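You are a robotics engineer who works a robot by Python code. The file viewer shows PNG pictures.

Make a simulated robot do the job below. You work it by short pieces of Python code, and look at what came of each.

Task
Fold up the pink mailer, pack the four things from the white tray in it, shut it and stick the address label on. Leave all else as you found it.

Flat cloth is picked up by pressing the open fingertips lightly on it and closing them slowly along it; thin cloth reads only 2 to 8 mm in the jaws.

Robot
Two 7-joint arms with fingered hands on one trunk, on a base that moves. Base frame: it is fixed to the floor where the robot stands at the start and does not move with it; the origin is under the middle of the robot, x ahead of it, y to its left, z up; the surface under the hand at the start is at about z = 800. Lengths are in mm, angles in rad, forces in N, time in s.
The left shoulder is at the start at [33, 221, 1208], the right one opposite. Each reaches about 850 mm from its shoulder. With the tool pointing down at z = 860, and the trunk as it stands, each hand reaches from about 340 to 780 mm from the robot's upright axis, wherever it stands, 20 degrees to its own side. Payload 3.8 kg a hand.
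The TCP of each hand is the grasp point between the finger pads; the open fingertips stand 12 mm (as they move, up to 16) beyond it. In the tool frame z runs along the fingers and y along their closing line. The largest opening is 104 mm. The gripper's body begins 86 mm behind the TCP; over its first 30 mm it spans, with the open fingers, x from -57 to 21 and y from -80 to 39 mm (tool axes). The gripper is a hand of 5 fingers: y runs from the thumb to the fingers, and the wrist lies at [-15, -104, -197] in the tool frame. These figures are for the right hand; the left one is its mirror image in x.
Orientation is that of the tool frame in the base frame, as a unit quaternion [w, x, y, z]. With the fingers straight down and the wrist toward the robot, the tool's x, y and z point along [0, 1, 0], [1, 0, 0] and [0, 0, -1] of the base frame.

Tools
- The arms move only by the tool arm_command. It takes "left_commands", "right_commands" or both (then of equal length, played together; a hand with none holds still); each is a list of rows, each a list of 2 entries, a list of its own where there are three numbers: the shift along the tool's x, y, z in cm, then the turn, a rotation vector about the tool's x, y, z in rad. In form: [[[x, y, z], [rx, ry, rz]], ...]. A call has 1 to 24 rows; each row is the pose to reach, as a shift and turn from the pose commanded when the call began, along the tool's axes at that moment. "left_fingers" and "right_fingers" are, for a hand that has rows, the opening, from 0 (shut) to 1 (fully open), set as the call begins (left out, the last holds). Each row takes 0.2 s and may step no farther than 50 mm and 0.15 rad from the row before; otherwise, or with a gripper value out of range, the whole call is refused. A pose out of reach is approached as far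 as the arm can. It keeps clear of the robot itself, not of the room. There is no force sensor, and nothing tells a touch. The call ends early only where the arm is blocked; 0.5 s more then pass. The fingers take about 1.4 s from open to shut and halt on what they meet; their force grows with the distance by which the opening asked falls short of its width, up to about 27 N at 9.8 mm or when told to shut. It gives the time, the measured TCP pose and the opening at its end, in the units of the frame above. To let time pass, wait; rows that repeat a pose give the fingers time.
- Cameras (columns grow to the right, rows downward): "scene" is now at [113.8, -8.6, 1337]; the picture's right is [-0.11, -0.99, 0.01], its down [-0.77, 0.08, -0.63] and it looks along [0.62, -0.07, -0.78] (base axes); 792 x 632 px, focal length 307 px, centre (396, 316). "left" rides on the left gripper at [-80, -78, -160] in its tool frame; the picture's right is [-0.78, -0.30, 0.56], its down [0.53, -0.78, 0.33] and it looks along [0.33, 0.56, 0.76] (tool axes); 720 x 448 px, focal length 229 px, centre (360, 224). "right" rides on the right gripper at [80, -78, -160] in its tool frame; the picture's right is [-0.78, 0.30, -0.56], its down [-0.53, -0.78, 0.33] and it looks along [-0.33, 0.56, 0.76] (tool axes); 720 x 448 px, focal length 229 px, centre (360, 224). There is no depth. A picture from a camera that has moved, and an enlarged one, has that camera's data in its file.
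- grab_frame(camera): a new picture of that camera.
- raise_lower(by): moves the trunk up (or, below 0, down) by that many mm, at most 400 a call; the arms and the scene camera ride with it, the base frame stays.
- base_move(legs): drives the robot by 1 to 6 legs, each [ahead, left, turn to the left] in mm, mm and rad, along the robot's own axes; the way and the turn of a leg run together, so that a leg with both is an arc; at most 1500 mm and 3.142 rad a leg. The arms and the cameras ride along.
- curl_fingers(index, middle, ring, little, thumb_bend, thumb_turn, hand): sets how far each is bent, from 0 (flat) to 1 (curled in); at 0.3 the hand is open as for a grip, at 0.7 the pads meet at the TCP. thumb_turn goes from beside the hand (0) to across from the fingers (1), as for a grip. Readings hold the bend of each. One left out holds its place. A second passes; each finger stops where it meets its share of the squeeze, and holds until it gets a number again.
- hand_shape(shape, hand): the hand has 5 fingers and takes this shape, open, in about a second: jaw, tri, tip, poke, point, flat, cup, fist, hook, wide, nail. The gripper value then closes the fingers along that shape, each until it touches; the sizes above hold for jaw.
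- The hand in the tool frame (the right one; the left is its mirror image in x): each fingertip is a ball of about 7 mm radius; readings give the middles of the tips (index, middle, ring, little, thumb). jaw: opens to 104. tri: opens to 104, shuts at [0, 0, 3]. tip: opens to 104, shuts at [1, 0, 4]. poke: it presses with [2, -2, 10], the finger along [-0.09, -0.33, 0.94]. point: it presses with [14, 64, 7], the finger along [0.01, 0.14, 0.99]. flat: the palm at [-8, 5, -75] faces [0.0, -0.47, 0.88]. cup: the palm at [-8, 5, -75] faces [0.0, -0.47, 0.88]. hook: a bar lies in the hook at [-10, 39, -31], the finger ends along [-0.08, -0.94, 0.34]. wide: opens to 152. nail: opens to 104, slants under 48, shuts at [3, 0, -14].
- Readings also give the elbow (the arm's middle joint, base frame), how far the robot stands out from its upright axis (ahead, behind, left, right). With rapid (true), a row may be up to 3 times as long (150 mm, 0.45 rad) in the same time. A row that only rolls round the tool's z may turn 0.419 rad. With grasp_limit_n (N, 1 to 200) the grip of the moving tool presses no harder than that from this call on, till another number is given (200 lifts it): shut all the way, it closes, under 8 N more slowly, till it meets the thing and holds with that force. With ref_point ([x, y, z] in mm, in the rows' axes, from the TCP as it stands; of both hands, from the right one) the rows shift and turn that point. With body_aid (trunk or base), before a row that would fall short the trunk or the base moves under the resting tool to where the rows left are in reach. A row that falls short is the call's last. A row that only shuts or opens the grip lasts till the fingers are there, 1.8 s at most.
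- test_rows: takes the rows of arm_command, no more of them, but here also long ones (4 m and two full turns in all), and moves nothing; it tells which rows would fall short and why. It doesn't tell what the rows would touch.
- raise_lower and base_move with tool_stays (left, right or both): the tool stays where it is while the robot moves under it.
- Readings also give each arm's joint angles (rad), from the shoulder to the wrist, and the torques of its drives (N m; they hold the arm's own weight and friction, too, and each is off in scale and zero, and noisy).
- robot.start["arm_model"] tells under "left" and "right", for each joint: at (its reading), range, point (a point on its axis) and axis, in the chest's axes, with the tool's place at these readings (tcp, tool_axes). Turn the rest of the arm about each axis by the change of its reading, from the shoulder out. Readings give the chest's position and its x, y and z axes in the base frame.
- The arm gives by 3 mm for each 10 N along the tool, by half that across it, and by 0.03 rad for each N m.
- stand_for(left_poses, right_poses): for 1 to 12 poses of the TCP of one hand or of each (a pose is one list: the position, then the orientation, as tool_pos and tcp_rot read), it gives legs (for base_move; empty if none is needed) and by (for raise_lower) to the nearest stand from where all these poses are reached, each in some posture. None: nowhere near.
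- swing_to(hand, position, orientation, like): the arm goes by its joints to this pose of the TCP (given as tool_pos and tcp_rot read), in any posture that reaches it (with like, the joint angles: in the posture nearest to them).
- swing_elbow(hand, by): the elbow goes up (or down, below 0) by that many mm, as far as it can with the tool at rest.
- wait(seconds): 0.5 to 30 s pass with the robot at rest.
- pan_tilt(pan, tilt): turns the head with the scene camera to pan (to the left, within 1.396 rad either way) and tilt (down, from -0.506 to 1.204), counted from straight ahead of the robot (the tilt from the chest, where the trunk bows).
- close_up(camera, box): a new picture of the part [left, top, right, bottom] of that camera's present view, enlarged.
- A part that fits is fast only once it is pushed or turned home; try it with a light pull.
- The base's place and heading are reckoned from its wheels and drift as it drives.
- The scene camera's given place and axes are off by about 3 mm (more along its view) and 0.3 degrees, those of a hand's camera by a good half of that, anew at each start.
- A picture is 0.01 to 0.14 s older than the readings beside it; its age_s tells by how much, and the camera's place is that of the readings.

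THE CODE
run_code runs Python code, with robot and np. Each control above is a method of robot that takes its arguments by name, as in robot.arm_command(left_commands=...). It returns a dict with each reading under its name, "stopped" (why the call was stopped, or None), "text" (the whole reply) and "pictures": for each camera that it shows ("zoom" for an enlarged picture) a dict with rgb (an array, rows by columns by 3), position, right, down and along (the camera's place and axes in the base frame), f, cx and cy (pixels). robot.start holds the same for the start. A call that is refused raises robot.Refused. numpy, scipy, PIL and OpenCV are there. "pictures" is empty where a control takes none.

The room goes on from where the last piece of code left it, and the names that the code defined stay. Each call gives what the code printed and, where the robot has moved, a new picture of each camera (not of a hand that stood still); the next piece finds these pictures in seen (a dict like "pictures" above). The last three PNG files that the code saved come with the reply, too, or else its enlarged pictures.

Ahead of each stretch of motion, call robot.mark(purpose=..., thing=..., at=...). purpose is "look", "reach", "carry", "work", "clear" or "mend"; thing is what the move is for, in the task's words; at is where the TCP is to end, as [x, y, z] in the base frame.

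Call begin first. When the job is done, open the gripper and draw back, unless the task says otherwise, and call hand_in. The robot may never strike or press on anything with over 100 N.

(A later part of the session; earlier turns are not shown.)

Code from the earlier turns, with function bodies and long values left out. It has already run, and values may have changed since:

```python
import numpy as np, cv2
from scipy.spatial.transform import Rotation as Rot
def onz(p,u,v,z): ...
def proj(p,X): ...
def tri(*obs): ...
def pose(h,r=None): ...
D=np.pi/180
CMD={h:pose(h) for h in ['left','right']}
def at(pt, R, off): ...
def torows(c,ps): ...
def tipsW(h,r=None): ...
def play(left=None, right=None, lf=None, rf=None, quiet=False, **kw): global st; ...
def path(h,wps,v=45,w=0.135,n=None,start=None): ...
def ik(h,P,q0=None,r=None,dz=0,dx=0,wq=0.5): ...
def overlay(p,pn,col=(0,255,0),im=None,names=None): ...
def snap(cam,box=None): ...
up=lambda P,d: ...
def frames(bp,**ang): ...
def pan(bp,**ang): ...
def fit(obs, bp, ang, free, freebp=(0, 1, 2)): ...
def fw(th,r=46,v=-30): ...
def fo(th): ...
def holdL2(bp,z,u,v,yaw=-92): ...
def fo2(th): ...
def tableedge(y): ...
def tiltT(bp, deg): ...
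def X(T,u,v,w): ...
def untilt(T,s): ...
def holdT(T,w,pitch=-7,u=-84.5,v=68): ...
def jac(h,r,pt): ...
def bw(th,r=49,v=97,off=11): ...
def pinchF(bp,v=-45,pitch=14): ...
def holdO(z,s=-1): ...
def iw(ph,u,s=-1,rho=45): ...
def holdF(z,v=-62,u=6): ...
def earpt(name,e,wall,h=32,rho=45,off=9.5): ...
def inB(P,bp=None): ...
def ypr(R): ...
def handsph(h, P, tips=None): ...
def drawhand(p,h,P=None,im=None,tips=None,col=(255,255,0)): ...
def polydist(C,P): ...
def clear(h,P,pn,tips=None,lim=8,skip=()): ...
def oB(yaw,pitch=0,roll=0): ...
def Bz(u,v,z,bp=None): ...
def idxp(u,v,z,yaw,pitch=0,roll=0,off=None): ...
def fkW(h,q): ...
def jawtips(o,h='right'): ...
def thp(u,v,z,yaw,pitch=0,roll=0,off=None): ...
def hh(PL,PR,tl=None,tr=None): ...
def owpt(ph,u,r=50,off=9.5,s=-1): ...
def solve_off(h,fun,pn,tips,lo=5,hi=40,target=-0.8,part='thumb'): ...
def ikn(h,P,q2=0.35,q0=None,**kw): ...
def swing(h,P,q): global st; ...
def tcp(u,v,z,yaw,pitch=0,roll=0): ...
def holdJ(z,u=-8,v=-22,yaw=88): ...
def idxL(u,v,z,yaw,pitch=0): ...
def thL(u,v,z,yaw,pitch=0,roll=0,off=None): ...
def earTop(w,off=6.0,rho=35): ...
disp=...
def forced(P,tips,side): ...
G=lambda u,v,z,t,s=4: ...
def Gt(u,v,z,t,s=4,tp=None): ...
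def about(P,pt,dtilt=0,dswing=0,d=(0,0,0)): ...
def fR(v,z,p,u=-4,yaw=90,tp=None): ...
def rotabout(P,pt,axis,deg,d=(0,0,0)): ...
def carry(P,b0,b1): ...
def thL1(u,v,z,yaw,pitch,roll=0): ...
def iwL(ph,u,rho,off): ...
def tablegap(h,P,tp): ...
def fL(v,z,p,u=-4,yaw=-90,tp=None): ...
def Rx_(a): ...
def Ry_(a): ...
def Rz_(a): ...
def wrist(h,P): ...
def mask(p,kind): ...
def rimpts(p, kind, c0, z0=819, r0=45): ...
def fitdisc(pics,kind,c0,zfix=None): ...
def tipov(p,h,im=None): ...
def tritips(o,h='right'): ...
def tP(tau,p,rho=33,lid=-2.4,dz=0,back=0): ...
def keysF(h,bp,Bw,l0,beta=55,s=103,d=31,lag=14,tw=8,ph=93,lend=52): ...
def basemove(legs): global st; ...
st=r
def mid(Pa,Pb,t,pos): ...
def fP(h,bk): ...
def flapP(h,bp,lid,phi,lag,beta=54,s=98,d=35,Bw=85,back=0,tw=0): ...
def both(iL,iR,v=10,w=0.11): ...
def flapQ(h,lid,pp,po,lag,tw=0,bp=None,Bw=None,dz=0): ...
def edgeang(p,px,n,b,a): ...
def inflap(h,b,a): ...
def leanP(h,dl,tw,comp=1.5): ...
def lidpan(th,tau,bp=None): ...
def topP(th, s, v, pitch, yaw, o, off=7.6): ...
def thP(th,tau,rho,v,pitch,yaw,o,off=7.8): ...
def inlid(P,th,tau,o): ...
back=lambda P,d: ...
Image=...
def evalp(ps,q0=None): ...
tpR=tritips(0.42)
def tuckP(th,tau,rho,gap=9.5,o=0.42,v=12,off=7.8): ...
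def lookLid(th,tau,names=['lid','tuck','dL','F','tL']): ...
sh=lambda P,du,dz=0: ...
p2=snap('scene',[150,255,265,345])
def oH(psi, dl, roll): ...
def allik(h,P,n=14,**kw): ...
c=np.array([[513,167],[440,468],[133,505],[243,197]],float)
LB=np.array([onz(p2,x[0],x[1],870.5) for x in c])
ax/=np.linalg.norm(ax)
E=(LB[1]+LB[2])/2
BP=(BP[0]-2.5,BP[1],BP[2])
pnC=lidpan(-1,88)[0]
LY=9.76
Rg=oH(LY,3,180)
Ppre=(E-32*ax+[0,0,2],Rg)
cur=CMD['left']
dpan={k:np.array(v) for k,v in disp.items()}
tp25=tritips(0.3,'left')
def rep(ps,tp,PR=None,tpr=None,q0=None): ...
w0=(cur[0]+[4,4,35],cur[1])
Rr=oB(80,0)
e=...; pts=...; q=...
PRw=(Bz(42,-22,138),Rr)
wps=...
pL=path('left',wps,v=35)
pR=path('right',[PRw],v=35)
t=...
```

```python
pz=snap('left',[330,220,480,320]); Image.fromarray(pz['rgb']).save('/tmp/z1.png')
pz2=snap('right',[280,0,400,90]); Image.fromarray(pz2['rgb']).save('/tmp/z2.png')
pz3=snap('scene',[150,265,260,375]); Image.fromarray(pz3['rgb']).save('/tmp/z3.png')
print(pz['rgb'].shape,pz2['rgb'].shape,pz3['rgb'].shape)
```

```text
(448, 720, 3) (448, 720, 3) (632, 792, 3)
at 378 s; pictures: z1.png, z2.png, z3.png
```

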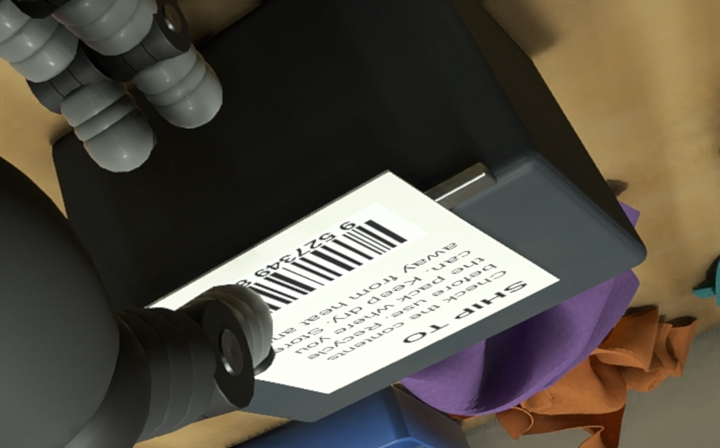

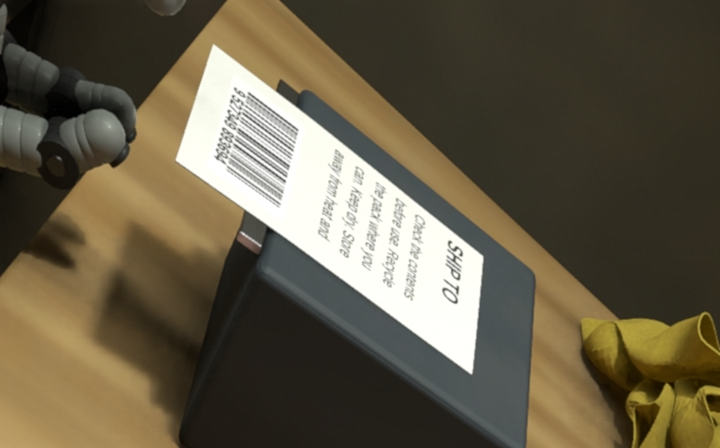

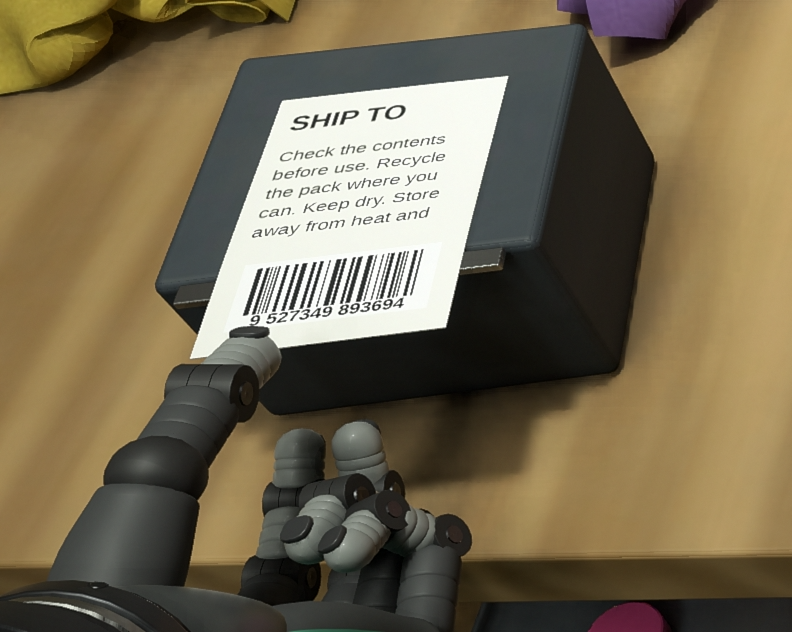

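```python
obs={'farR':[(pz,330,393),(pz2,472,373),(pz3,508,75)],
'farL':[(pz,559,280),(pz2,483,256),(pz3,281,100)],
'nearL':[(pz,388,171),(pz2,214,45),(pz3,190,358)],
'nearR':[(pz2,176,160),(pz3,446,328)],
'barL':[(pz,484,164),(pz2,281,80),(pz3,174,305)],
'idx':[(pz,189,95),(pz3,299,454)],'mid':[(pz,120,137),(pz2,101,138),(pz3,357,446)]}
T={}
for k,o in obs.items():
    T[k],e=tri(*o); print(k,T[k].round(1),e, tri(o[0],o[1])[0].round(1))
print(tipsW('left').round(1))
print(pose('left'))
```

```text
farR [566.4 148.9 876.4] [1.4, 1.7, 2.2] [565.2 150.6 876.5]
farL [553.6 223.2 876.8] [1.0, 1.2, 1.6] [552.7 224.1 876.9]
nearL [441.5 204.3 876.4] [1.3, 1.4, 1.9] [440.1 205.6 876.6]
nearR [452.7 125.8 878.9] [0.4, 0.4] [452.7 125.8 878.9]
barL [463.4 220.5 875. ] [1.5, 1.8, 2.1] [462.  221.9 875.2]
idx [426.2 177.  848.6] [1.0, 1.0] [426.2 177.  848.6]
mid [426.3 159.2 850.3] [1.7, 1.7, 1.8] [425.  160.8 850.6]
[[424.8 176.8 849.6]
 [428.6 159.1 850.5]
 [373.9 133.1 882.1]
 [368.7 121.  883.4]
 [429.  168.2 895.5]]
(array([424.1, 167. , 872.3]), array([[ 0.16059185, -0.04626936,  0.9859358 ],
       [-0.98701574, -0.01075839,  0.16026287],
       [ 0.00319182, -0.99887106, -0.0473963 ]]))
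at 378 s; pictures: none, as the robot has not moved
```

```python
E=np.array([446.6,166.6,877.0])
Rg=oH(9.5,1,180)
err=pose('left')[0]-CMD['left'][0]
Pg=(E+8*ax-err*[0.6,0.8,0],Rg)
w=(E-12*ax-err*[0.6,0.8,0],Rg)
robot.mark(purpose='reach',thing='address label',at=[float(x) for x in Pg[0]])
r=play(left=path('left',[w,Pg],v=9))
tw=tipsW('left'); print(((tw[[0,1,4]]-E)@ax).round(1),tw[[0,1,4]].round(1))
pz2=snap('right',[280,0,400,90]); Image.fromarray(pz2['rgb']).save('/tmp/z2.png')
pz=snap('left',[310,200,460,300]); Image.fromarray(pz['rgb']).save('/tmp/z1.png')
```

```text
t 379.8 stopped None
left pos [455.  167.7 874.4] err [ 2.1  1.8 -2.6] roterr [ 0.1 -0.  -0.1] w 29.0 q [1.063, 1.531, -1.705, 2.234, -0.093, -0.836, -1.395] elbow [67.1, 310.3, 1163.2]
[11.5 12.2 12.8] [[456.3 177.7 851.9]
 [460.1 160.1 852.6]
 [459.2 168.6 897.7]]
at 380 s; pictures: scene, left, z2.png, z1.png
```

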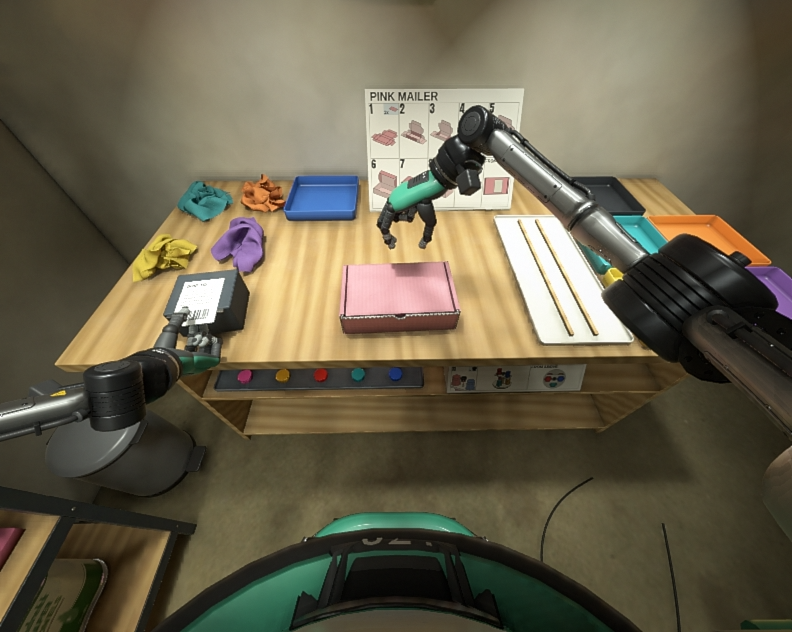

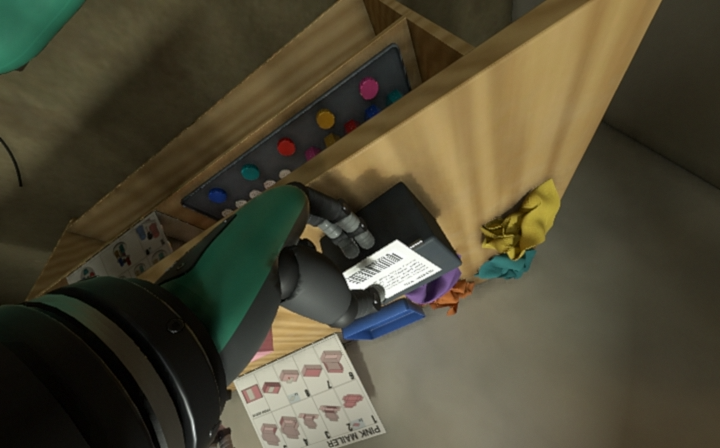

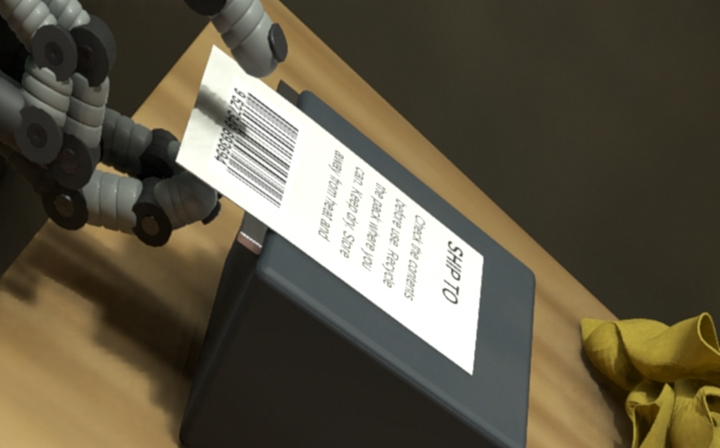

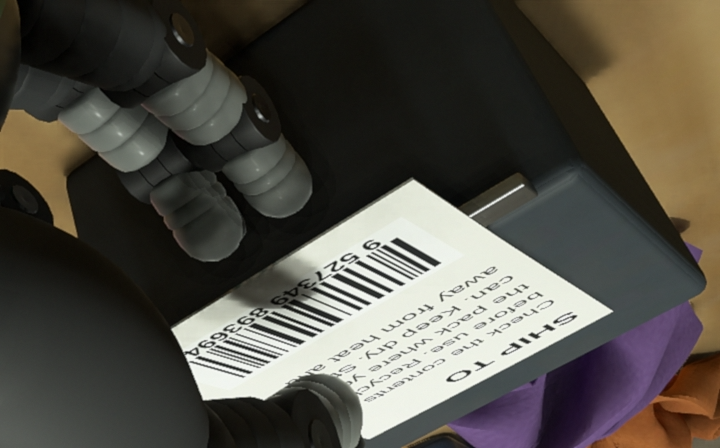

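```python
Pg2=(CMD['left'][0]+[0,0,2.8]-0.7*ax,Rg)
robot.mark(purpose='reach',thing='address label (pinch it)',at=[float(x) for x in Pg2[0]])
r=play(left=[Pg2]*4,lf=0.0,grasp_limit_n=14)
tw=tipsW('left'); print(((tw[[0,1,4]]-E)@ax).round(1),tw[[0,1,4]].round(1),st['left_fingertips'])
pz2=snap('right',[280,0,400,90]); Image.fromarray(pz2['rgb']).save('/tmp/z2.png')
pz=snap('left',[310,200,460,300]); Image.fromarray(pz['rgb']).save('/tmp/z1.png')
```

```text
t 381.1 stopped None
left pos [454.1 168.4 878.1] err [ 1.9  2.6 -1.7] roterr [ 0.1 -0.  -0.1] w 0.0 q [1.065, 1.541, -1.702, 2.244, -0.086, -0.836, -1.401] elbow [63.8, 311.1, 1165.7]
[12.1 11.1 10.7] [[457.1 177.  871.8]
 [458.9 160.9 872.3]
 [457.2 168.5 886.7]] [[-8.0, 6.2, 4.5], [8.2, 5.7, 3.6], [25.4, -7.1, -55.4], [36.5, -8.0, -62.5], [0.4, -8.7, 2.9]]
at 381 s; pictures: scene, left, z2.png, z1.png
```

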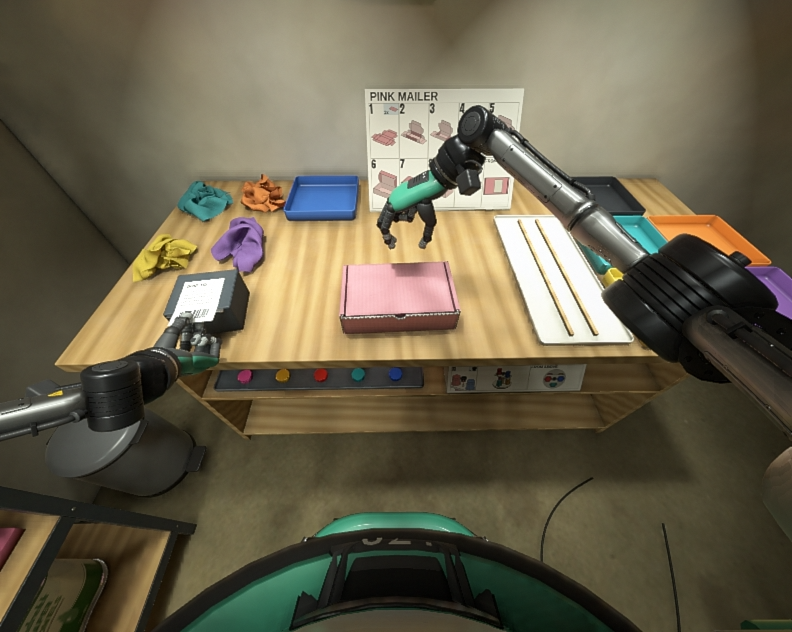

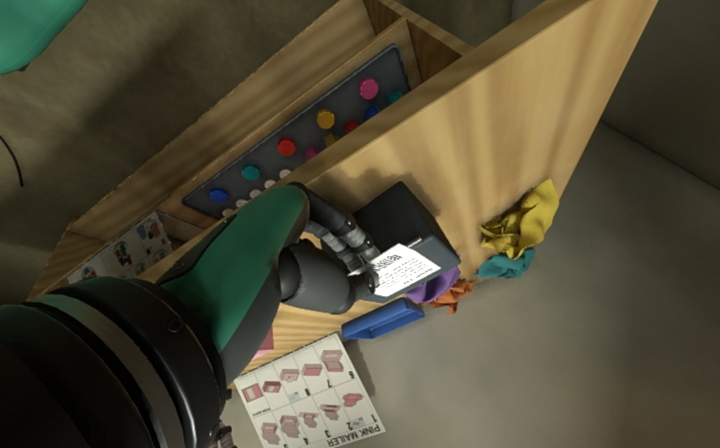

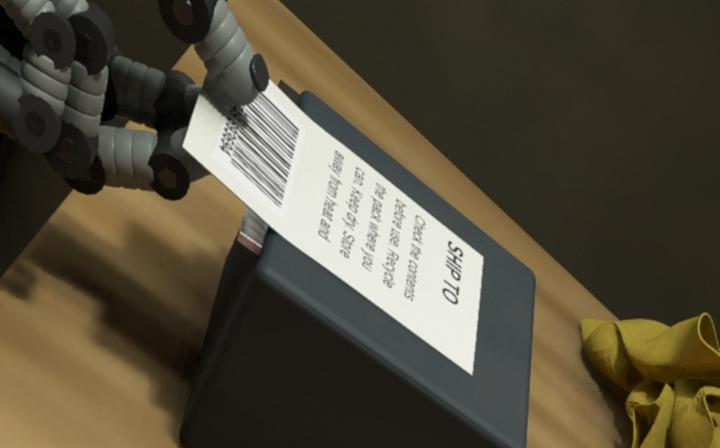

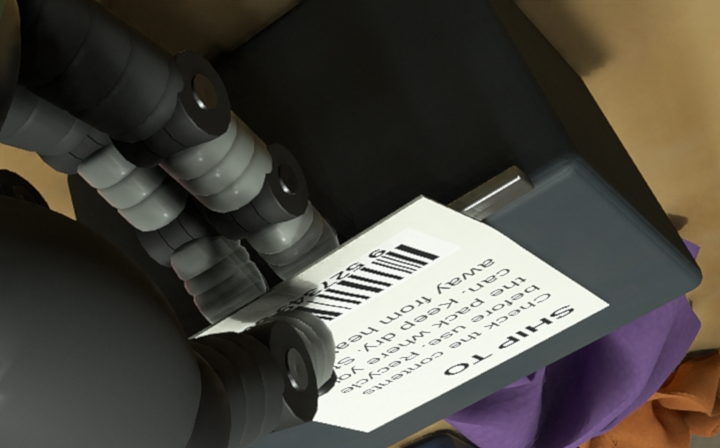

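```python
G=CMD['left'][0].copy()
wps=[(G+2*ax+[0,0,12],oH(9.5,9,180)),(G+6*ax+[0,0,28],oH(9.5,16,180)),(G+13*ax+[0,0,50],oH(9.5,22,180))]
robot.mark(purpose='work',thing='address label (peel it off the dispenser)',at=[float(x) for x in wps[-1][0]])
r=play(left=path('left',wps,v=8,w=0.07))
pz2=snap('right',[270,0,420,100]); Image.fromarray(pz2['rgb']).save('/tmp/z2.png')
pz=snap('left',[310,190,480,310]); Image.fromarray(pz['rgb']).save('/tmp/z1.png')
pz3=snap('scene',[140,255,260,365]); Image.fromarray(pz3['rgb']).save('/tmp/z3.png')
print(st['left_fingertips'])
```

```text
t 382.9 stopped None
left pos [466.4 170.6 928.7] err [ 1.4  2.6 -1.1] roterr [-0.  -0.4 -0.5] w 0.0 q [1.257, 1.574, -1.468, 2.238, 0.899, -1.002, -2.1] elbow [61.6, 311.3, 1185.5]
[[-7.7, 4.2, 4.7], [8.0, 4.0, 3.1], [24.9, -4.9, -65.4], [36.6, -5.9, -70.2], [-0.4, -6.0, 2.0]]
at 383 s; pictures: scene, left, z2.png, z1.png, z3.png
```

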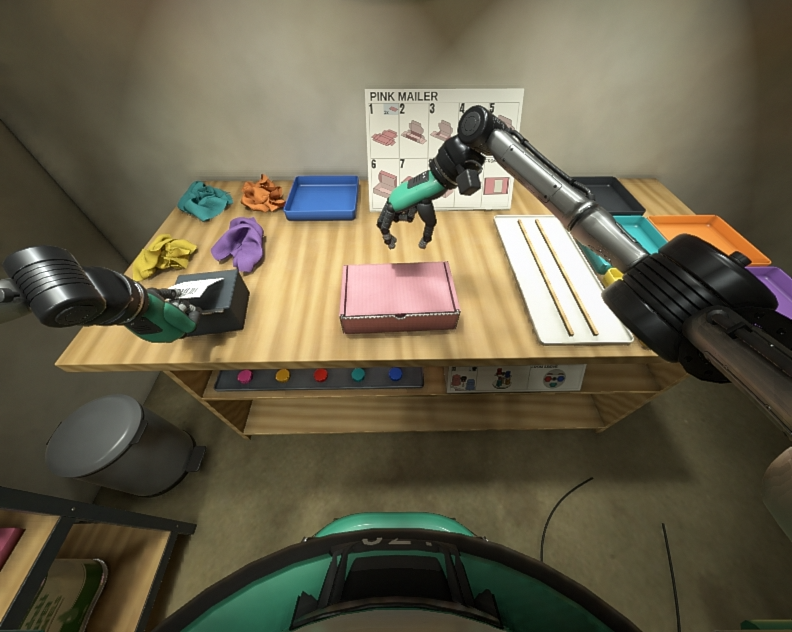

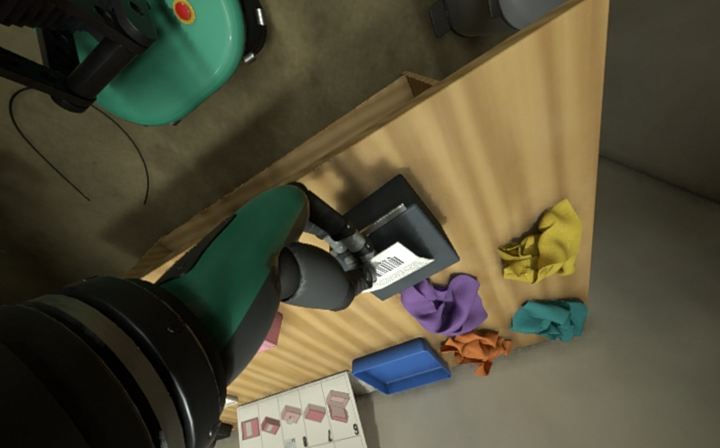

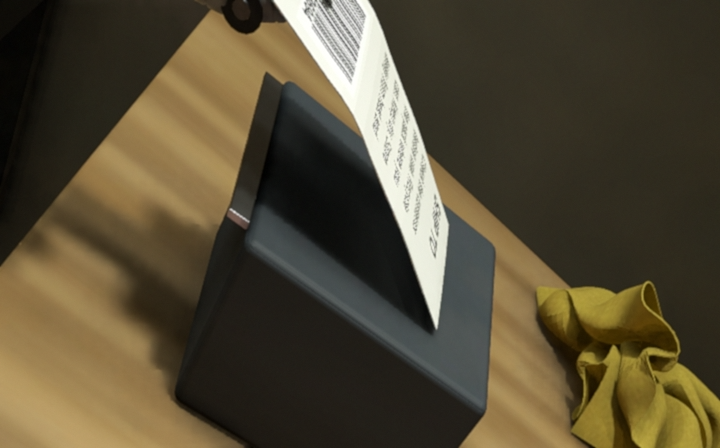

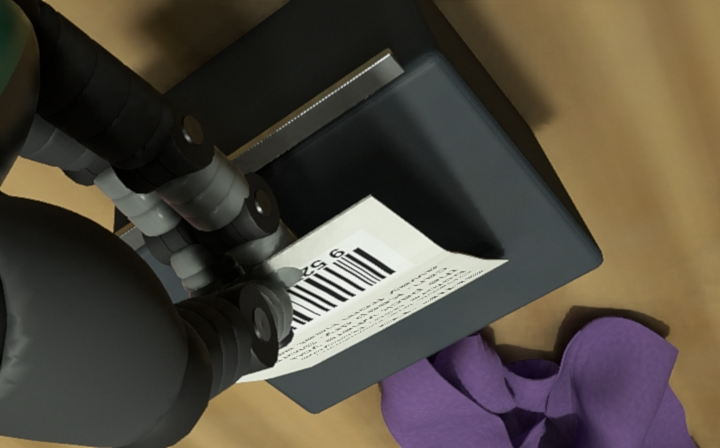

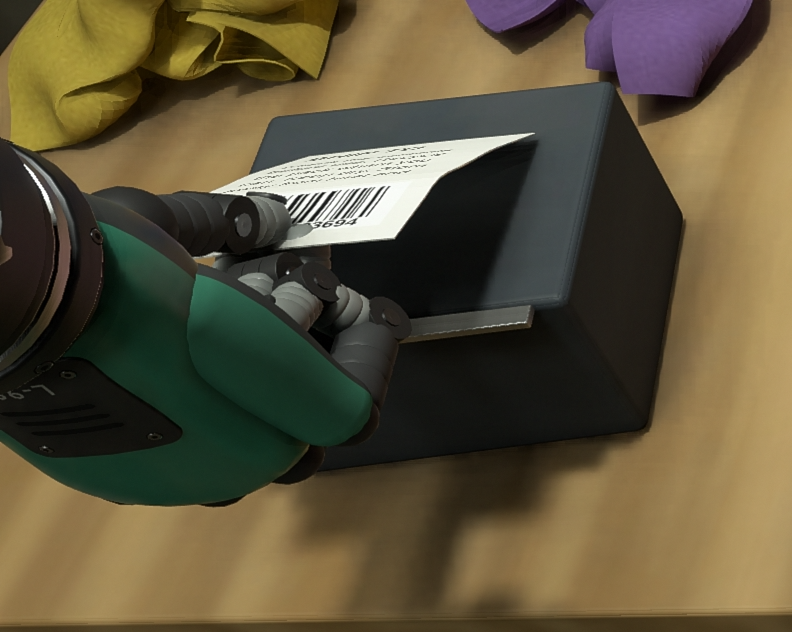

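```python
obs={'farR':[(pz2,437,330),(pz3,534,133)],'farL':[(pz,508,260),(pz2,449,229)],'k1R':[(pz2,352,112),(pz3,440,177)],'k1L':[(pz,447,251),(pz2,384,35)],'nearR':[(pz3,394,238),(pz,236,380)]}
for k,o in obs.items():
    X_,e=tri(*o); print(k,X_.round(1),e)
print(T['farR'],T['farL'],pose('left')[0])
cur=CMD['left']
Pov=(Bz(-48,-19,165),oH(BP[2],22,180))
wps=[(cur[0]+[0,0,45],cur[1]),mid(cur,Pov,0.3,[485,70,982]),Pov]
pL=path('left',wps,v=30)
tp0=tritips(0.0,'left')
rep(pL,tp0)
for dl in (15,25,35,45):
    P=(Bz(-42,-19,105),oH(BP[2],dl,180)); q,e,pts=ik('left',P,q0=evalp(pL)[-1]); print(dl,q.round(2),round(e,1),pts[3].round(0))
```

```text
farR [562.6 144.3 881. ] [0.4, 0.4]
farL [552.1 221.3 878.7] [0.6, 0.6]
k1R [499.4 132.8 924.2] [0.3, 0.3]
k1L [494.5 212.  918.1] [1.2, 1.2]
nearR [491.3 148.7 918.6] [9.5, 9.5]
[566.3691955  148.91339631 876.3956088 ] [553.57065417 223.15274463 876.82286531] [466.4 170.6 928.7]
0 [465. 168. 959.] [ 1.31  1.59 -1.42  2.27  0.99 -1.08 -2.13] {} 126.7 331.2
1 [468. 154. 976.] [ 1.34  1.56 -1.39  2.28  1.01 -1.14 -2.12] {} 143.1 317.7
2 [474. 125. 978.] [ 1.34  1.47 -1.38  2.29  0.99 -1.21 -2.06] {} 145.2 290.7
3 [480.  96. 980.] [ 1.35  1.38 -1.38  2.29  0.96 -1.27 -2.  ] {} 147.3 264.1
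4 [485.  67. 982.] [ 1.37  1.28 -1.38  2.28  0.94 -1.33 -1.95] {} 149.1 238.1
5 [488.  38. 980.] [ 1.37  1.19 -1.39  2.27  0.91 -1.38 -1.89] {} 147.6 214.2
6 [490.   8. 979.] [ 1.38  1.09 -1.4   2.25  0.89 -1.43 -1.84] {} 146.2 191.5
7 [493. -21. 977.] [ 1.38  0.98 -1.41  2.22  0.87 -1.48 -1.79] {} 144.7 167.6
8 [495. -51. 976.] [ 1.39  0.88 -1.42  2.19  0.85 -1.52 -1.75] {} 143.3 142.4
9 [498. -80. 975.] [ 1.39  0.78 -1.43  2.14  0.84 -1.55 -1.71] {} 141.8 119.1
10 [ 500. -110.  973.] [ 1.4   0.68 -1.45  2.09  0.83 -1.58 -1.68] {} 140.4 98.7
11 [ 503. -139.  972.] [ 1.4   0.58 -1.46  2.03  0.82 -1.6  -1.66] {} 138.9 81.8
12 [ 505. -169.  970.] [ 1.41  0.48 -1.46  1.96  0.81 -1.61 -1.64] {} 137.5 70.3
13 [ 508. -198.  969.] [ 1.41  0.38 -1.47  1.88  0.8  -1.62 -1.63] {} 136.0 68.2
14 [ 510. -228.  967.] [ 1.41  0.28 -1.48  1.8   0.8  -1.62 -1.63] {} 134.5 64.5
15 [ 1.33  0.28 -1.62  1.77  0.56 -1.5  -1.53] 0.0 [ 306.   72. 1094.]
25 [ 1.34  0.27 -1.53  1.7   0.76 -1.52 -1.65] 0.0 [ 307.   70. 1099.]
35 [ 1.34  0.25 -1.45  1.6   0.94 -1.56 -1.77] 0.0 [ 309.   63. 1100.]
45 [ 1.33  0.2  -1.37  1.47  1.1  -1.62 -1.88] 0.0 [ 311.   51. 1101.]
at 383 s; pictures: none, as the robot has not moved
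```

```python
Pov=(Bz(-72,-19,152),oH(BP[2],22,180))
wps=[(cur[0]+[0,-4,28],cur[1]),mid(cur,Pov,0.3,[475,70,965]),Pov]
pL=path('left',wps,v=28)
print(len(pL),min(hh(P,CMD['right'],tp0,tpR)[2] for P in pL))
robot.mark(purpose='carry',thing='address label',at=[float(x) for x in Pov[0]])
r=play(left=pL)
pz2=snap('right',[100,120,400,400]); Image.fromarray(pz2['rgb']).save('/tmp/z2.png')
pz=snap('left',[300,170,480,320]); Image.fromarray(pz['rgb']).save('/tmp/z1.png')
pz3=snap('scene',[320,230,480,350]); Image.fromarray(pz3['rgb']).save('/tmp/z3.png')
print(st['left_fingertips'])
```

```text
16 89.8
t 386.7 stopped None
left pos [ 483.5 -226.9  952.7] err [-3.   2.3 -1.6] roterr [ 0.2 -0.4 -0.3] w 0.0 q [1.408, 0.3, -1.534, 1.88, 0.777, -1.63, -1.548] elbow [312.9, 78.9, 1119.1]
[[-9.3, 5.3, 3.8], [9.3, 3.6, 3.4], [24.6, -4.0, -65.6], [36.6, -5.9, -70.2], [-0.3, -5.6, 3.0]]
at 387 s; pictures: scene, left, z2.png, z1.png, z3.png
```

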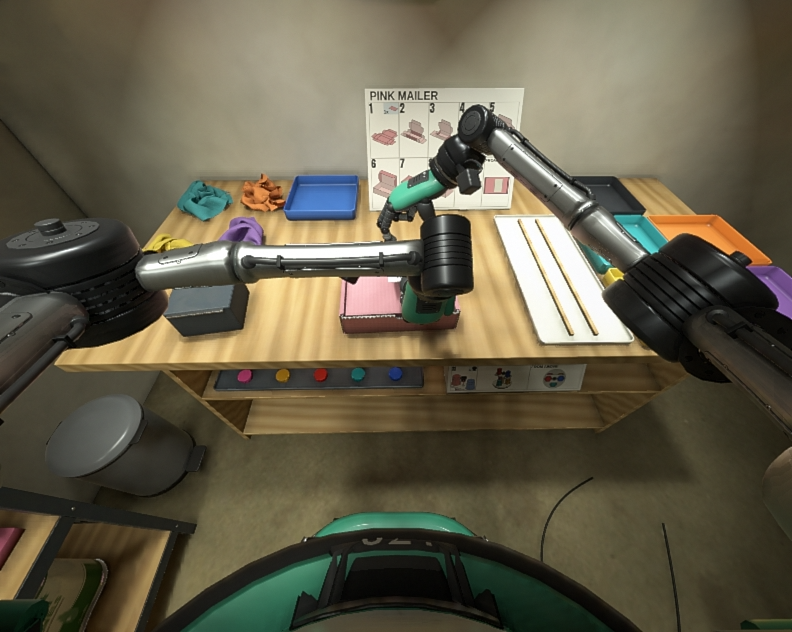

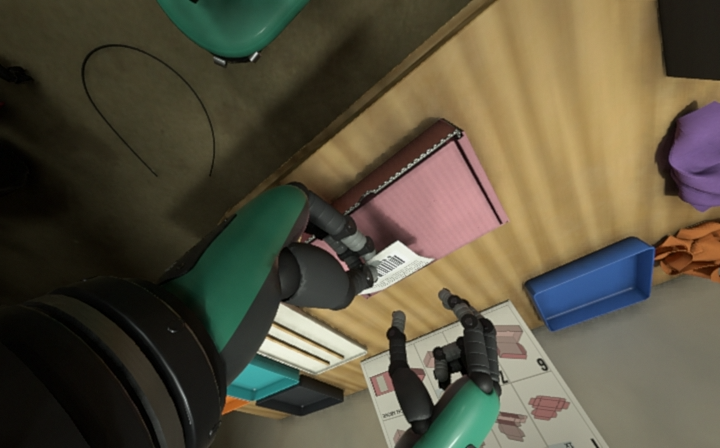

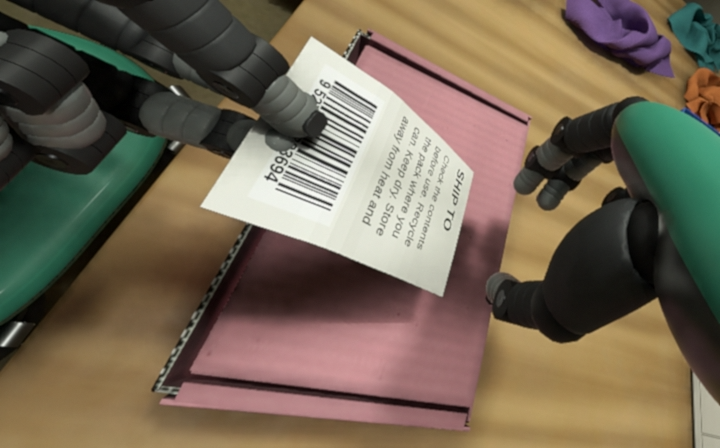

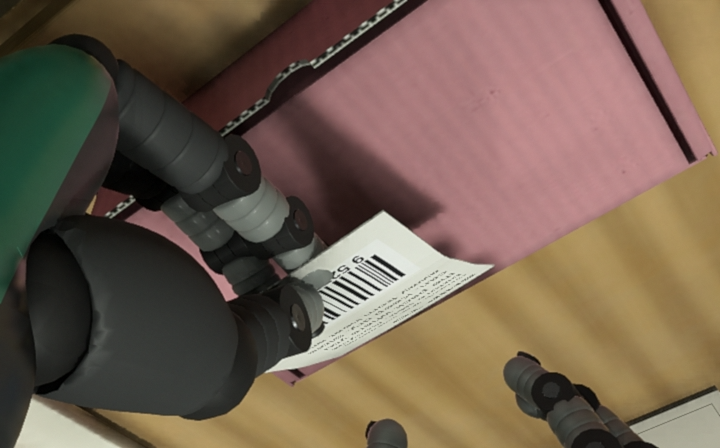

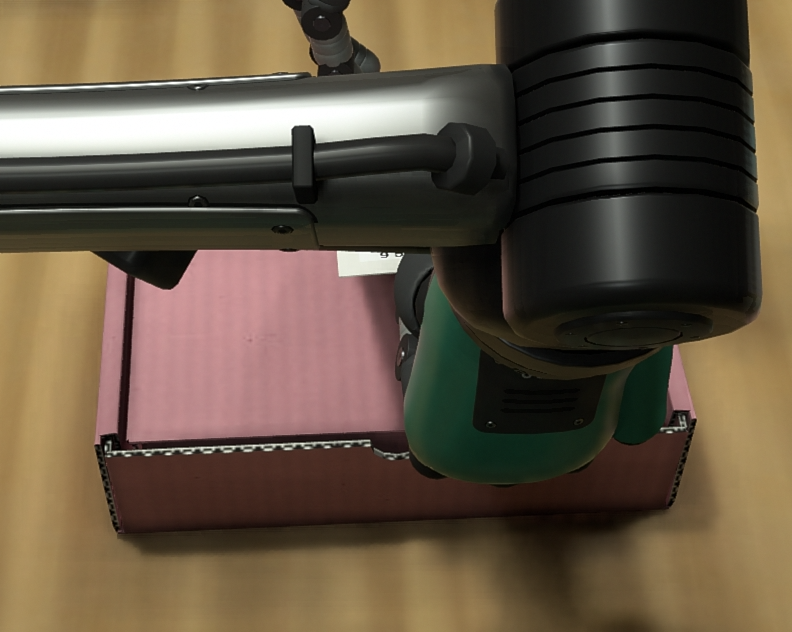

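```python
obs={'nearL':[(pz,384,211),(pz2,311,37)],'k1L':[(pz,445,255),(pz2,391,92)],'farL':[(pz,494,266),(pz2,473,168)],'k1R':[(pz,268,371),(pz2,322,248)],
'lidBL':[(pz,688,163),(pz2,528,122)],'lidBR':[(pz,301,377),(pz2,467,409)]}
T2={}
for k,o in obs.items():
    T2[k],e=tri(*o); print(k,inB(T2[k]).round(1),e)
for k,x in (('FL',(367,39)),('BL',(528,122)),('BR',(467,409)),('FR',(190,374))):
    print(k,inB(onz(pz2,*x,802.3+(61.5 if k[0]=='B' else 58.5))).round(1))
# fit a three-strip label
from scipy.optimize import least_squares
def labelpts(x):
    p0=np.array(x[:3]); Rl=Rot.from_euler('zx',[0,0]).as_matrix()
    Rl=Rot.from_euler('z',x[3]*D).as_matrix()@Rot.from_euler('x',x[4]*D).as_matrix()
    Lg,Wd=x[8],x[9]; pts=[]; c_=np.zeros(3)
    for i in range(4):
        pts.append([p0+Rl@(c_+[0,Wd/2,0]),p0+Rl@(c_-[0,Wd/2,0])])
        if i<3: c_=c_+Lg/3*np.array([np.cos(x[5+i]*D),0,-np.sin(x[5+i]*D)])
    return np.array(pts)
def fitlabel(ob,x0):
    def f(x):
        L=labelpts(x); r=[]
        for p_,i,j,u_,v_ in ob: r+=list((proj(p_,L[i,j][None])[0]-[u_,v_])/p_['f']*200)
        return np.array(r+[(x[8]-114)*0.5,(x[9]-76.2)*0.5,(x[6]-x[7])*0.02])
    s=least_squares(f,x0); return s.x,s.fun
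ob=[(pz,0,0,384,211),(pz,1,0,445,255),(pz,3,0,494,266),(pz,1,1,268,371),(pz2,0,0,311,37),(pz2,1,0,391,92),(pz2,3,0,473,168),(pz2,3,1,443,297),(pz2,1,1,322,248),(pz2,0,1,201,206),(pz3,0,0,338,276)]
xl,res=fitlabel(ob,[475,-227,952,3,0,10,35,40,114,76])
print(xl.round(1),res.round(1)); print(inB(labelpts(xl).reshape(-1,3)).round(1)); print(inB(pose('left')[0]).round(1),inB(tipsW('left')).round(1),inB(tipsW('right')).round(1))
```

```text
nearL [[-81.1  21.3 154. ]] [1.3, 1.3]
k1L [[-45.1  21.5 143. ]] [1.5, 1.5]
farL [[ 16.   21.3 104. ]] [0.4, 0.4]
k1R [[-42.3 -52.3 143.6]] [4.7, 4.7]
lidBL [[ 65.5 104.5  64.8]] [0.7, 0.7]
lidBR [[  66.9 -107.5   62.3]] [1.3, 1.3]
FL [[-73.2 108.3  58.5]]
BL [[ 67.8 108.   61.5]]
BR [[  66.3 -108.4   61.5]]
FR [[ -71.  -107.7   58.5]]
[ 477.  -227.7  957.     3.5   -1.1   17.1   17.4   47.9  114.9   76.6] [-1.8 -0.7 -1.6 -0.6 -0.3 -0.2 -7.3  0.2  1.1 -1.   1.6 -0.5  0.8  0.6
 -0.3 -1.4  2.1 -0.7  0.8 -0.2 -0.2  0.4  0.4  0.2 -0.6]
[[-81.7  21.3 154. ]
 [-81.1 -55.3 155.4]
 [-45.1  21.4 142.7]
 [-44.5 -55.2 144.2]
 [ -8.5  21.5 131.3]
 [ -7.9 -55.1 132.7]
 [ 17.2  21.1 102.9]
 [ 17.8 -55.4 104.4]]
[[-74.8 -16.5 150.4]] [[ -73.2   -7.2  144.1]
 [ -73.   -25.8  145.8]
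 [-134.5  -40.9  178.1]
 [-138.1  -52.9  181.6]
 [ -70.   -16.2  154.5]] [[ 38.4   7.7 133.2]
 [ 56.9   4.8 134.2]
 [ 66.3 -34.1 192.8]
 [ 76.6 -37.1 198.7]
 [ 36.8 -51.5 133.7]]
at 387 s; pictures: none, as the robot has not moved
```

```python
cur=CMD['left']; me=pose('left')
off=me[1].T@(tipsW('left')[[0,1,4,4]].mean(0)-me[0]); print(off)
LP=lambda u,h,dl,v=-18.5: at(Bz(u,v,h),oH(BP[2]-0.3,dl,180),[0,-0.5,3.3])
pnC=lidpan(-1,88,(BP[0]-3,BP[1],BP[2]))[0]
for h in (22,26,30,34):
    for dl in (22,28,34):
        P=LP(-45,60+h,dl); print(h,dl,clear('left',P,pnC,tp0,lim=12),clear('left',P,pnC,tritips(0.14,'left'),lim=8))
RP=lambda u,z,o=0.42,yaw=90,v=-19: at(Bz(u,v,z+7),oB(yaw,0),(tritips(o)[:2].mean(0)+tritips(o)[4])/2)
q=st['right_joint angles']
for u in (35,-3,-41):
    P=RP(u,62); q,e,pts=ik('right',P,q0=q); print(u,q.round(2),round(e,1),hh(LP(-45,88,28),P,tp0,tpR),inB(P[0]+(P[1]@tpR[[0,1,4]].T).T).round(0).tolist())
```

```text
[-0.15  -0.575  3.3  ]
22 22 {'F': ('middle', -9.5), 'lid': ('middle', -5.6), 'tuck': ('middle', -5.6)} {'F': ('middle', -6.1), 'lid': ('middle', -9.0), 'tuck': ('middle', -5.3)}
22 28 {'F': ('middle', -5.7), 'lid': ('middle', -2.2), 'tuck': ('middle', -2.2)} {'F': ('middle', -6.2), 'lid': ('middle', -6.8), 'tuck': ('middle', -6.4)}
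22 34 {'F': ('middle', -1.4), 'lid': ('middle', 1.3), 'tuck': ('middle', 1.3)} {'F': ('middle', -7.2), 'lid': ('middle', -4.2), 'tuck': ('middle', -4.2)}
26 22 {'F': ('middle', -6.0), 'lid': ('middle', -1.9), 'tuck': ('middle', -1.9)} {'F': ('middle', -6.4), 'lid': ('middle', -5.0), 'tuck': ('middle', -4.3)}
26 28 {'F': ('middle', -2.0), 'lid': ('middle', 1.4), 'tuck': ('middle', 1.4)} {'F': ('middle', -5.2), 'lid': ('middle', -2.8), 'tuck': ('middle', -2.6)}
26 34 {'F': ('middle', 2.3), 'lid': ('middle', 4.8), 'tuck': ('middle', 4.8)} {'F': ('middle', -3.3), 'lid': ('middle', -0.3), 'tuck': ('middle', -0.3)}
30 22 {'F': ('middle', -2.0), 'lid': ('middle', 2.0), 'tuck': ('middle', 2.0)} {'F': ('middle', -5.9), 'lid': ('middle', -2.3), 'tuck': ('middle', -2.3)}
30 28 {'F': ('middle', 1.9), 'lid': ('middle', 5.2), 'tuck': ('middle', 5.2)} {'F': ('middle', -2.0), 'lid': ('middle', 1.2), 'tuck': ('middle', 1.3)}
30 34 {'F': ('middle', 6.1), 'lid': ('middle', 8.5), 'tuck': ('middle', 8.5)} {'F': ('middle', 0.6), 'lid': ('middle', 3.7), 'tuck': ('middle', 3.7)}
34 22 {'F': ('middle', 2.0), 'lid': ('middle', 6.0), 'tuck': ('middle', 6.0)} {'F': ('middle', -2.8), 'lid': ('middle', 1.0), 'tuck': ('middle', 1.0)}
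34 28 {'F': ('middle', 5.9), 'lid': ('middle', 9.0), 'tuck': ('middle', 9.0)} {'F': ('middle', 1.7), 'lid': ('middle', 5.1), 'tuck': ('middle', 5.1)}
34 34 {'F': ('middle', 10.0)} {'F': ('middle', 4.6), 'lid': ('middle', 7.7), 'tuck': ('middle', 7.7)}
35 [ 1.24  0.16 -0.96  0.73  1.51 -1.35 -1.25] 0.0 ('thumbT', 'index', 63.5) [[26.0, 10.0, 69.0], [44.0, 10.0, 68.0], [35.0, -48.0, 70.0]]
-3 [ 1.14  0.31 -0.97  1.07  1.5  -1.34 -1.09] 0.0 ('indexT', 'indexT', 28.9) [[-12.0, 10.0, 69.0], [6.0, 10.0, 68.0], [-3.0, -48.0, 70.0]]
-41 [ 1.06  0.42 -0.97  1.32  1.48 -1.32 -0.97] 0.0 ('middleT', 'thumb', 8.3) [[-50.0, 10.0, 69.0], [-32.0, 10.0, 68.0], [-41.0, -48.0, 70.0]]
at 387 s; pictures: none, as the robot has not moved
```

```python
comp=np.array([2,-2.2,0.])
c_=lambda P:(P[0]+comp,P[1])
wA=[c_(LP(-48,132,22)),c_(LP(-36,118,22))]
wB=[c_(LP(-34.5,109,22)),c_(LP(-41,102,26)),c_(LP(-42.5,98,31)),c_(LP(-40,96.5,34))]
pL=path('left',wA,v=14)+path('left',wB,v=5,w=0.06,start=wA[-1])
robot.mark(purpose='carry',thing='address label (lay it on the lid)',at=[float(x) for x in wB[-1][0]])
r=play(left=pL)
pz2=snap('right',[130,130,400,370]); Image.fromarray(pz2['rgb']).save('/tmp/z2.png')
pz=snap('left',[300,170,500,330]); Image.fromarray(pz['rgb']).save('/tmp/z1.png')
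print(inB(tipsW('left')).round(1))
```

```text
t 389.3 stopped None
left pos [ 516.5 -227.5  898.8] err [-0.9  1.9 -1.4] roterr [-0.1 -0.  -0.4] w 0.0 q [1.36, 0.26, -1.511, 1.614, 0.946, -1.501, -1.74] elbow [314.1, 66.2, 1106.2]
[[-40.3  -9.4  91.4]
 [-41.2 -28.2  91.6]
 [-94.4 -42.7 136.5]
 [-97.3 -54.7 140.7]
 [-35.2 -19.3 101. ]]
at 389 s; pictures: scene, left, z2.png, z1.png
```

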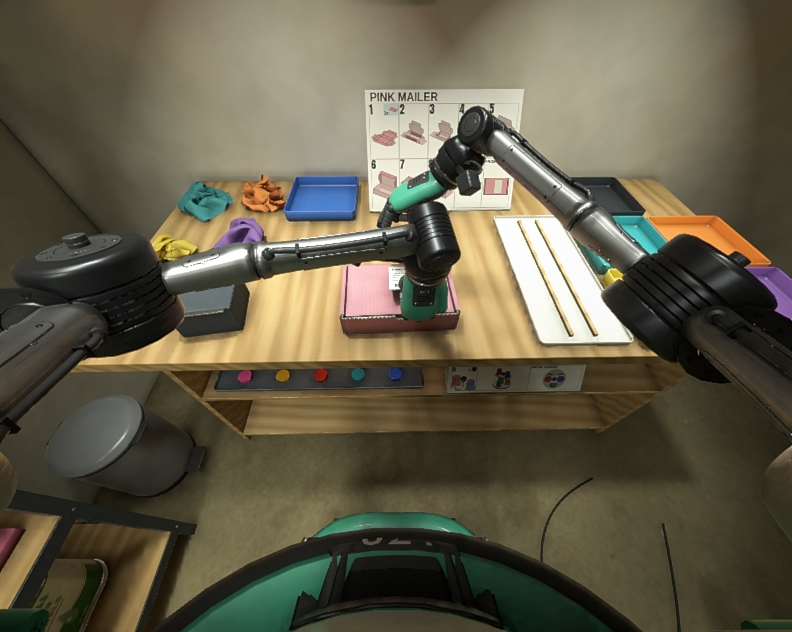

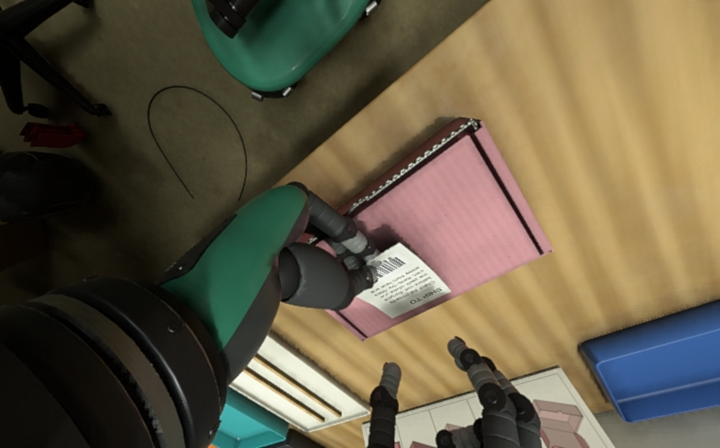

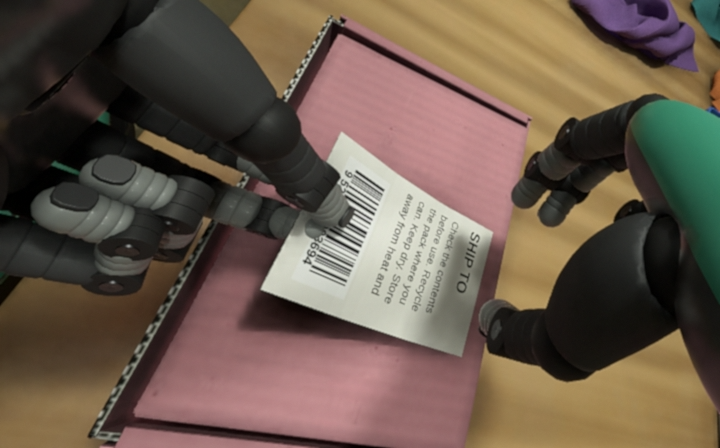

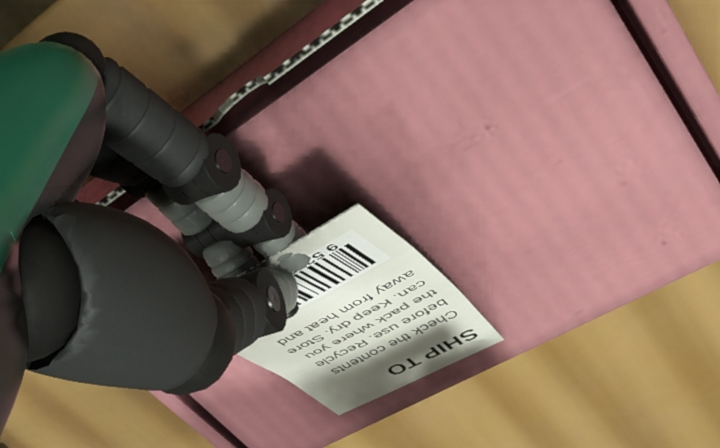

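```python
obs={'nearL':[(pz,358,204),(pz2,342,132)],'farL':[(pz,503,339),(pz2,492,233)],'farR':[(pz,339,414),(pz2,462,355)]}
for k,o in obs.items():
    X_,e=tri(*o); print(k,inB(X_).round(1),e)
zl=802.3+62.5
for k,x in (('farL',(492,233)),('farR',(462,355)),('lidBL',(527,126)),('lidback mid',(477,385)),('lidFL',(338,35)),('lidFR',(134,416))):
    print(k,inB(onz(pz2,*x,zl if 'lidF' not in k else zl-3)).round(1))
for k,x in (('farL',(503,339)),('farR',(339,414)),('back1',(700,271)),('back2',(350,440))):
    print(k,inB(onz(pz,*x,zl)).round(1))
```

```text
nearL [[-46.5  18.5 102.1]] [0.8, 0.8]
farL [[59.5 14.8 61. ]] [0.9, 0.9]
farR [[ 57.6 -60.2  60.7]] [0.6, 0.6]
farL [[58.  13.5 62.5]]
farR [[ 56.2 -60.7  62.5]]
lidBL [[ 67.2 104.3  62.5]]
lidback mid [[ 69.1 -73.9  62.5]]
lidFL [[-71.7 100.7  59.5]]
lidFR [[ -70.8 -107.5   59.5]]
farL [[59.1 15.6 62.5]]
farR [[ 56.5 -58.8  62.5]]
back1 [[70.7 85.  62.5]]
back2 [[ 72.1 -64.4  62.5]]
at 389 s; pictures: none, as the robot has not moved
```

```python
Pp=RP(38,59.5,v=-22)
pR=path('right',[up(Pp,16)],v=18)+path('right',[Pp],v=4.5,start=up(Pp,16))
print(min(hh(CMD['left'],P,tp0,tpR)[2] for P in pR))
robot.mark(purpose='work',thing='address label (press its far end on)',at=[float(x) for x in Pp[0]])
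r=play(right=pR+[Pp])
print(inB(tipsW('right')).round(1),st['right_fingertips'],st['right_joint torques'])
pz2=snap('right',[200,130,470,370]); Image.fromarray(pz2['rgb']).save('/tmp/z2.png')
pz=snap('left',[300,170,500,330]); Image.fromarray(pz['rgb']).save('/tmp/z1.png')
```

```text
48.4
t 391.4 stopped None
right pos [ 597.5 -225.1  873.3] err [0.9 0.8 1.3] roterr [ 0.1  0.1 -0.6] w 44.2 q [1.246, 0.145, -0.949, 0.696, 1.504, -1.351, -1.267] elbow [307.2, -439.8, 1088.0]
[[ 30.1   8.2  66.6]
 [ 48.9   7.2  67.7]
 [ 64.7 -28.4 126.1]
 [ 75.4 -29.7 132. ]
 [ 38.6 -50.4  66.9]] [[9.3, 28.8, 4.5], [-9.5, 28.0, 3.3], [-25.6, -7.3, -55.2], [-36.3, -8.4, -61.1], [0.2, -29.7, 4.0]] [13.17, -0.12, 3.22, 3.72, 0.57, 0.03, 0.0]
at 391 s; pictures: scene, right, z2.png, z1.png
```

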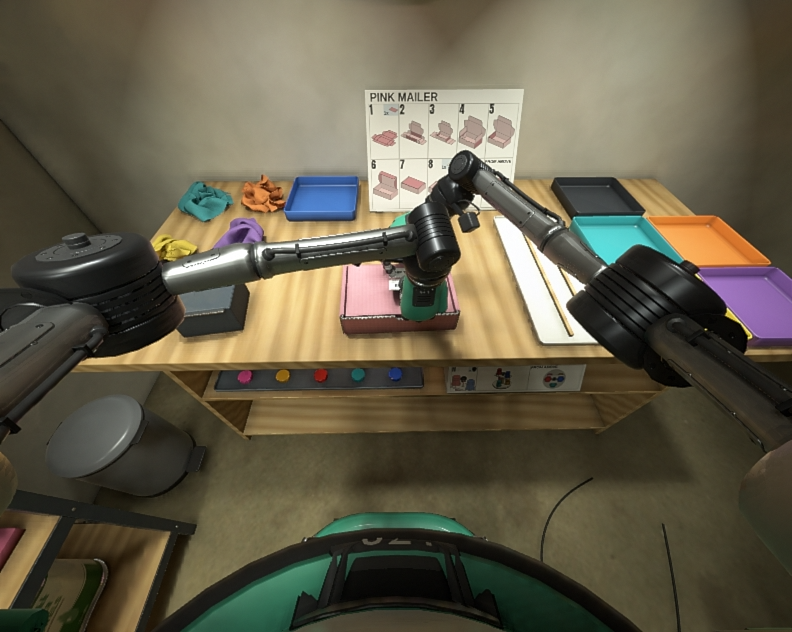

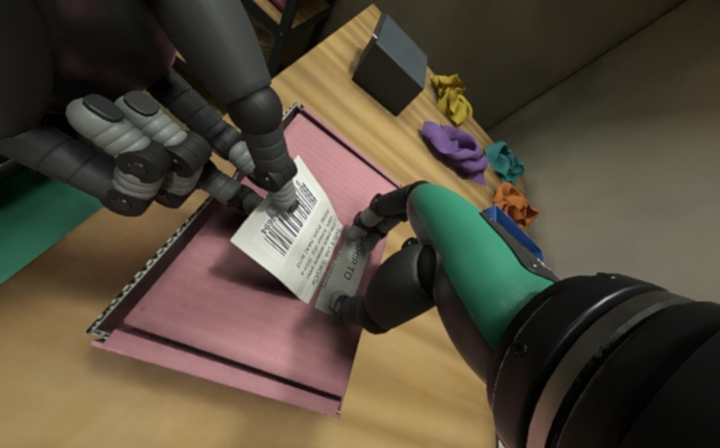

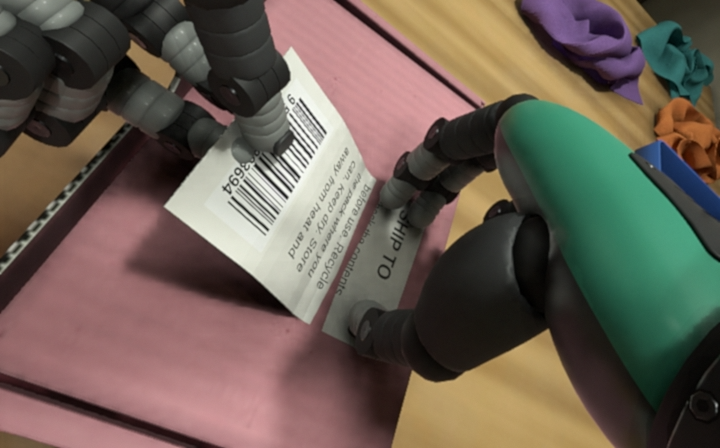

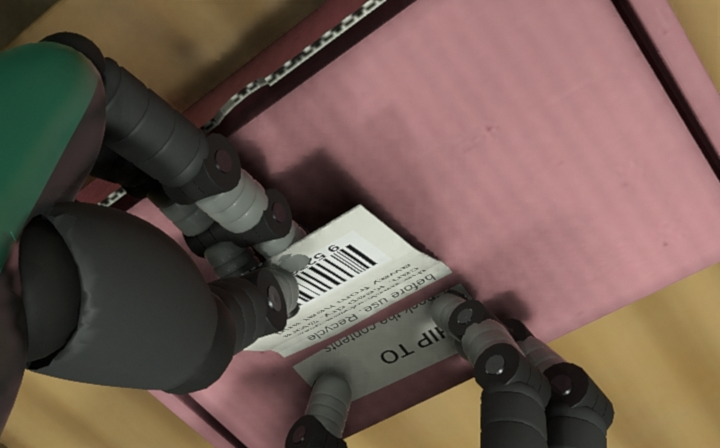

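```python
cur=CMD['left']
Pb=back(cur,45)
robot.mark(purpose='clear',thing='address label (let go of its near end)',at=[float(x) for x in Pb[0]])
r=play(left=[up(cur,0.5),up(cur,1.5),up(cur,2)]+path('left',[up(Pb,2)],v=9,start=up(cur,2)),lf=0.14)
print(st['left_fingertips'])
pz2=snap('right',[200,130,470,370]); Image.fromarray(pz2['rgb']).save('/tmp/z2.png')
pz=snap('left',[300,170,500,330]); Image.fromarray(pz['rgb']).save('/tmp/z1.png')
```

```text
t 394.4 stopped None
left pos [ 479.3 -228.6  927. ] err [-0.8  2.6 -0.4] roterr [-0.2 -0.3 -0.5] w 14.7 q [1.379, 0.291, -1.489, 1.772, 0.965, -1.595, -1.649] elbow [309.2, 75.8, 1115.3]
[[-8.9, 13.6, 3.6], [9.2, 14.9, 4.1], [24.9, -7.1, -55.7], [36.0, -7.9, -61.7], [-0.3, -14.9, 2.8]]
at 394 s; pictures: scene, left, z2.png, z1.png
```

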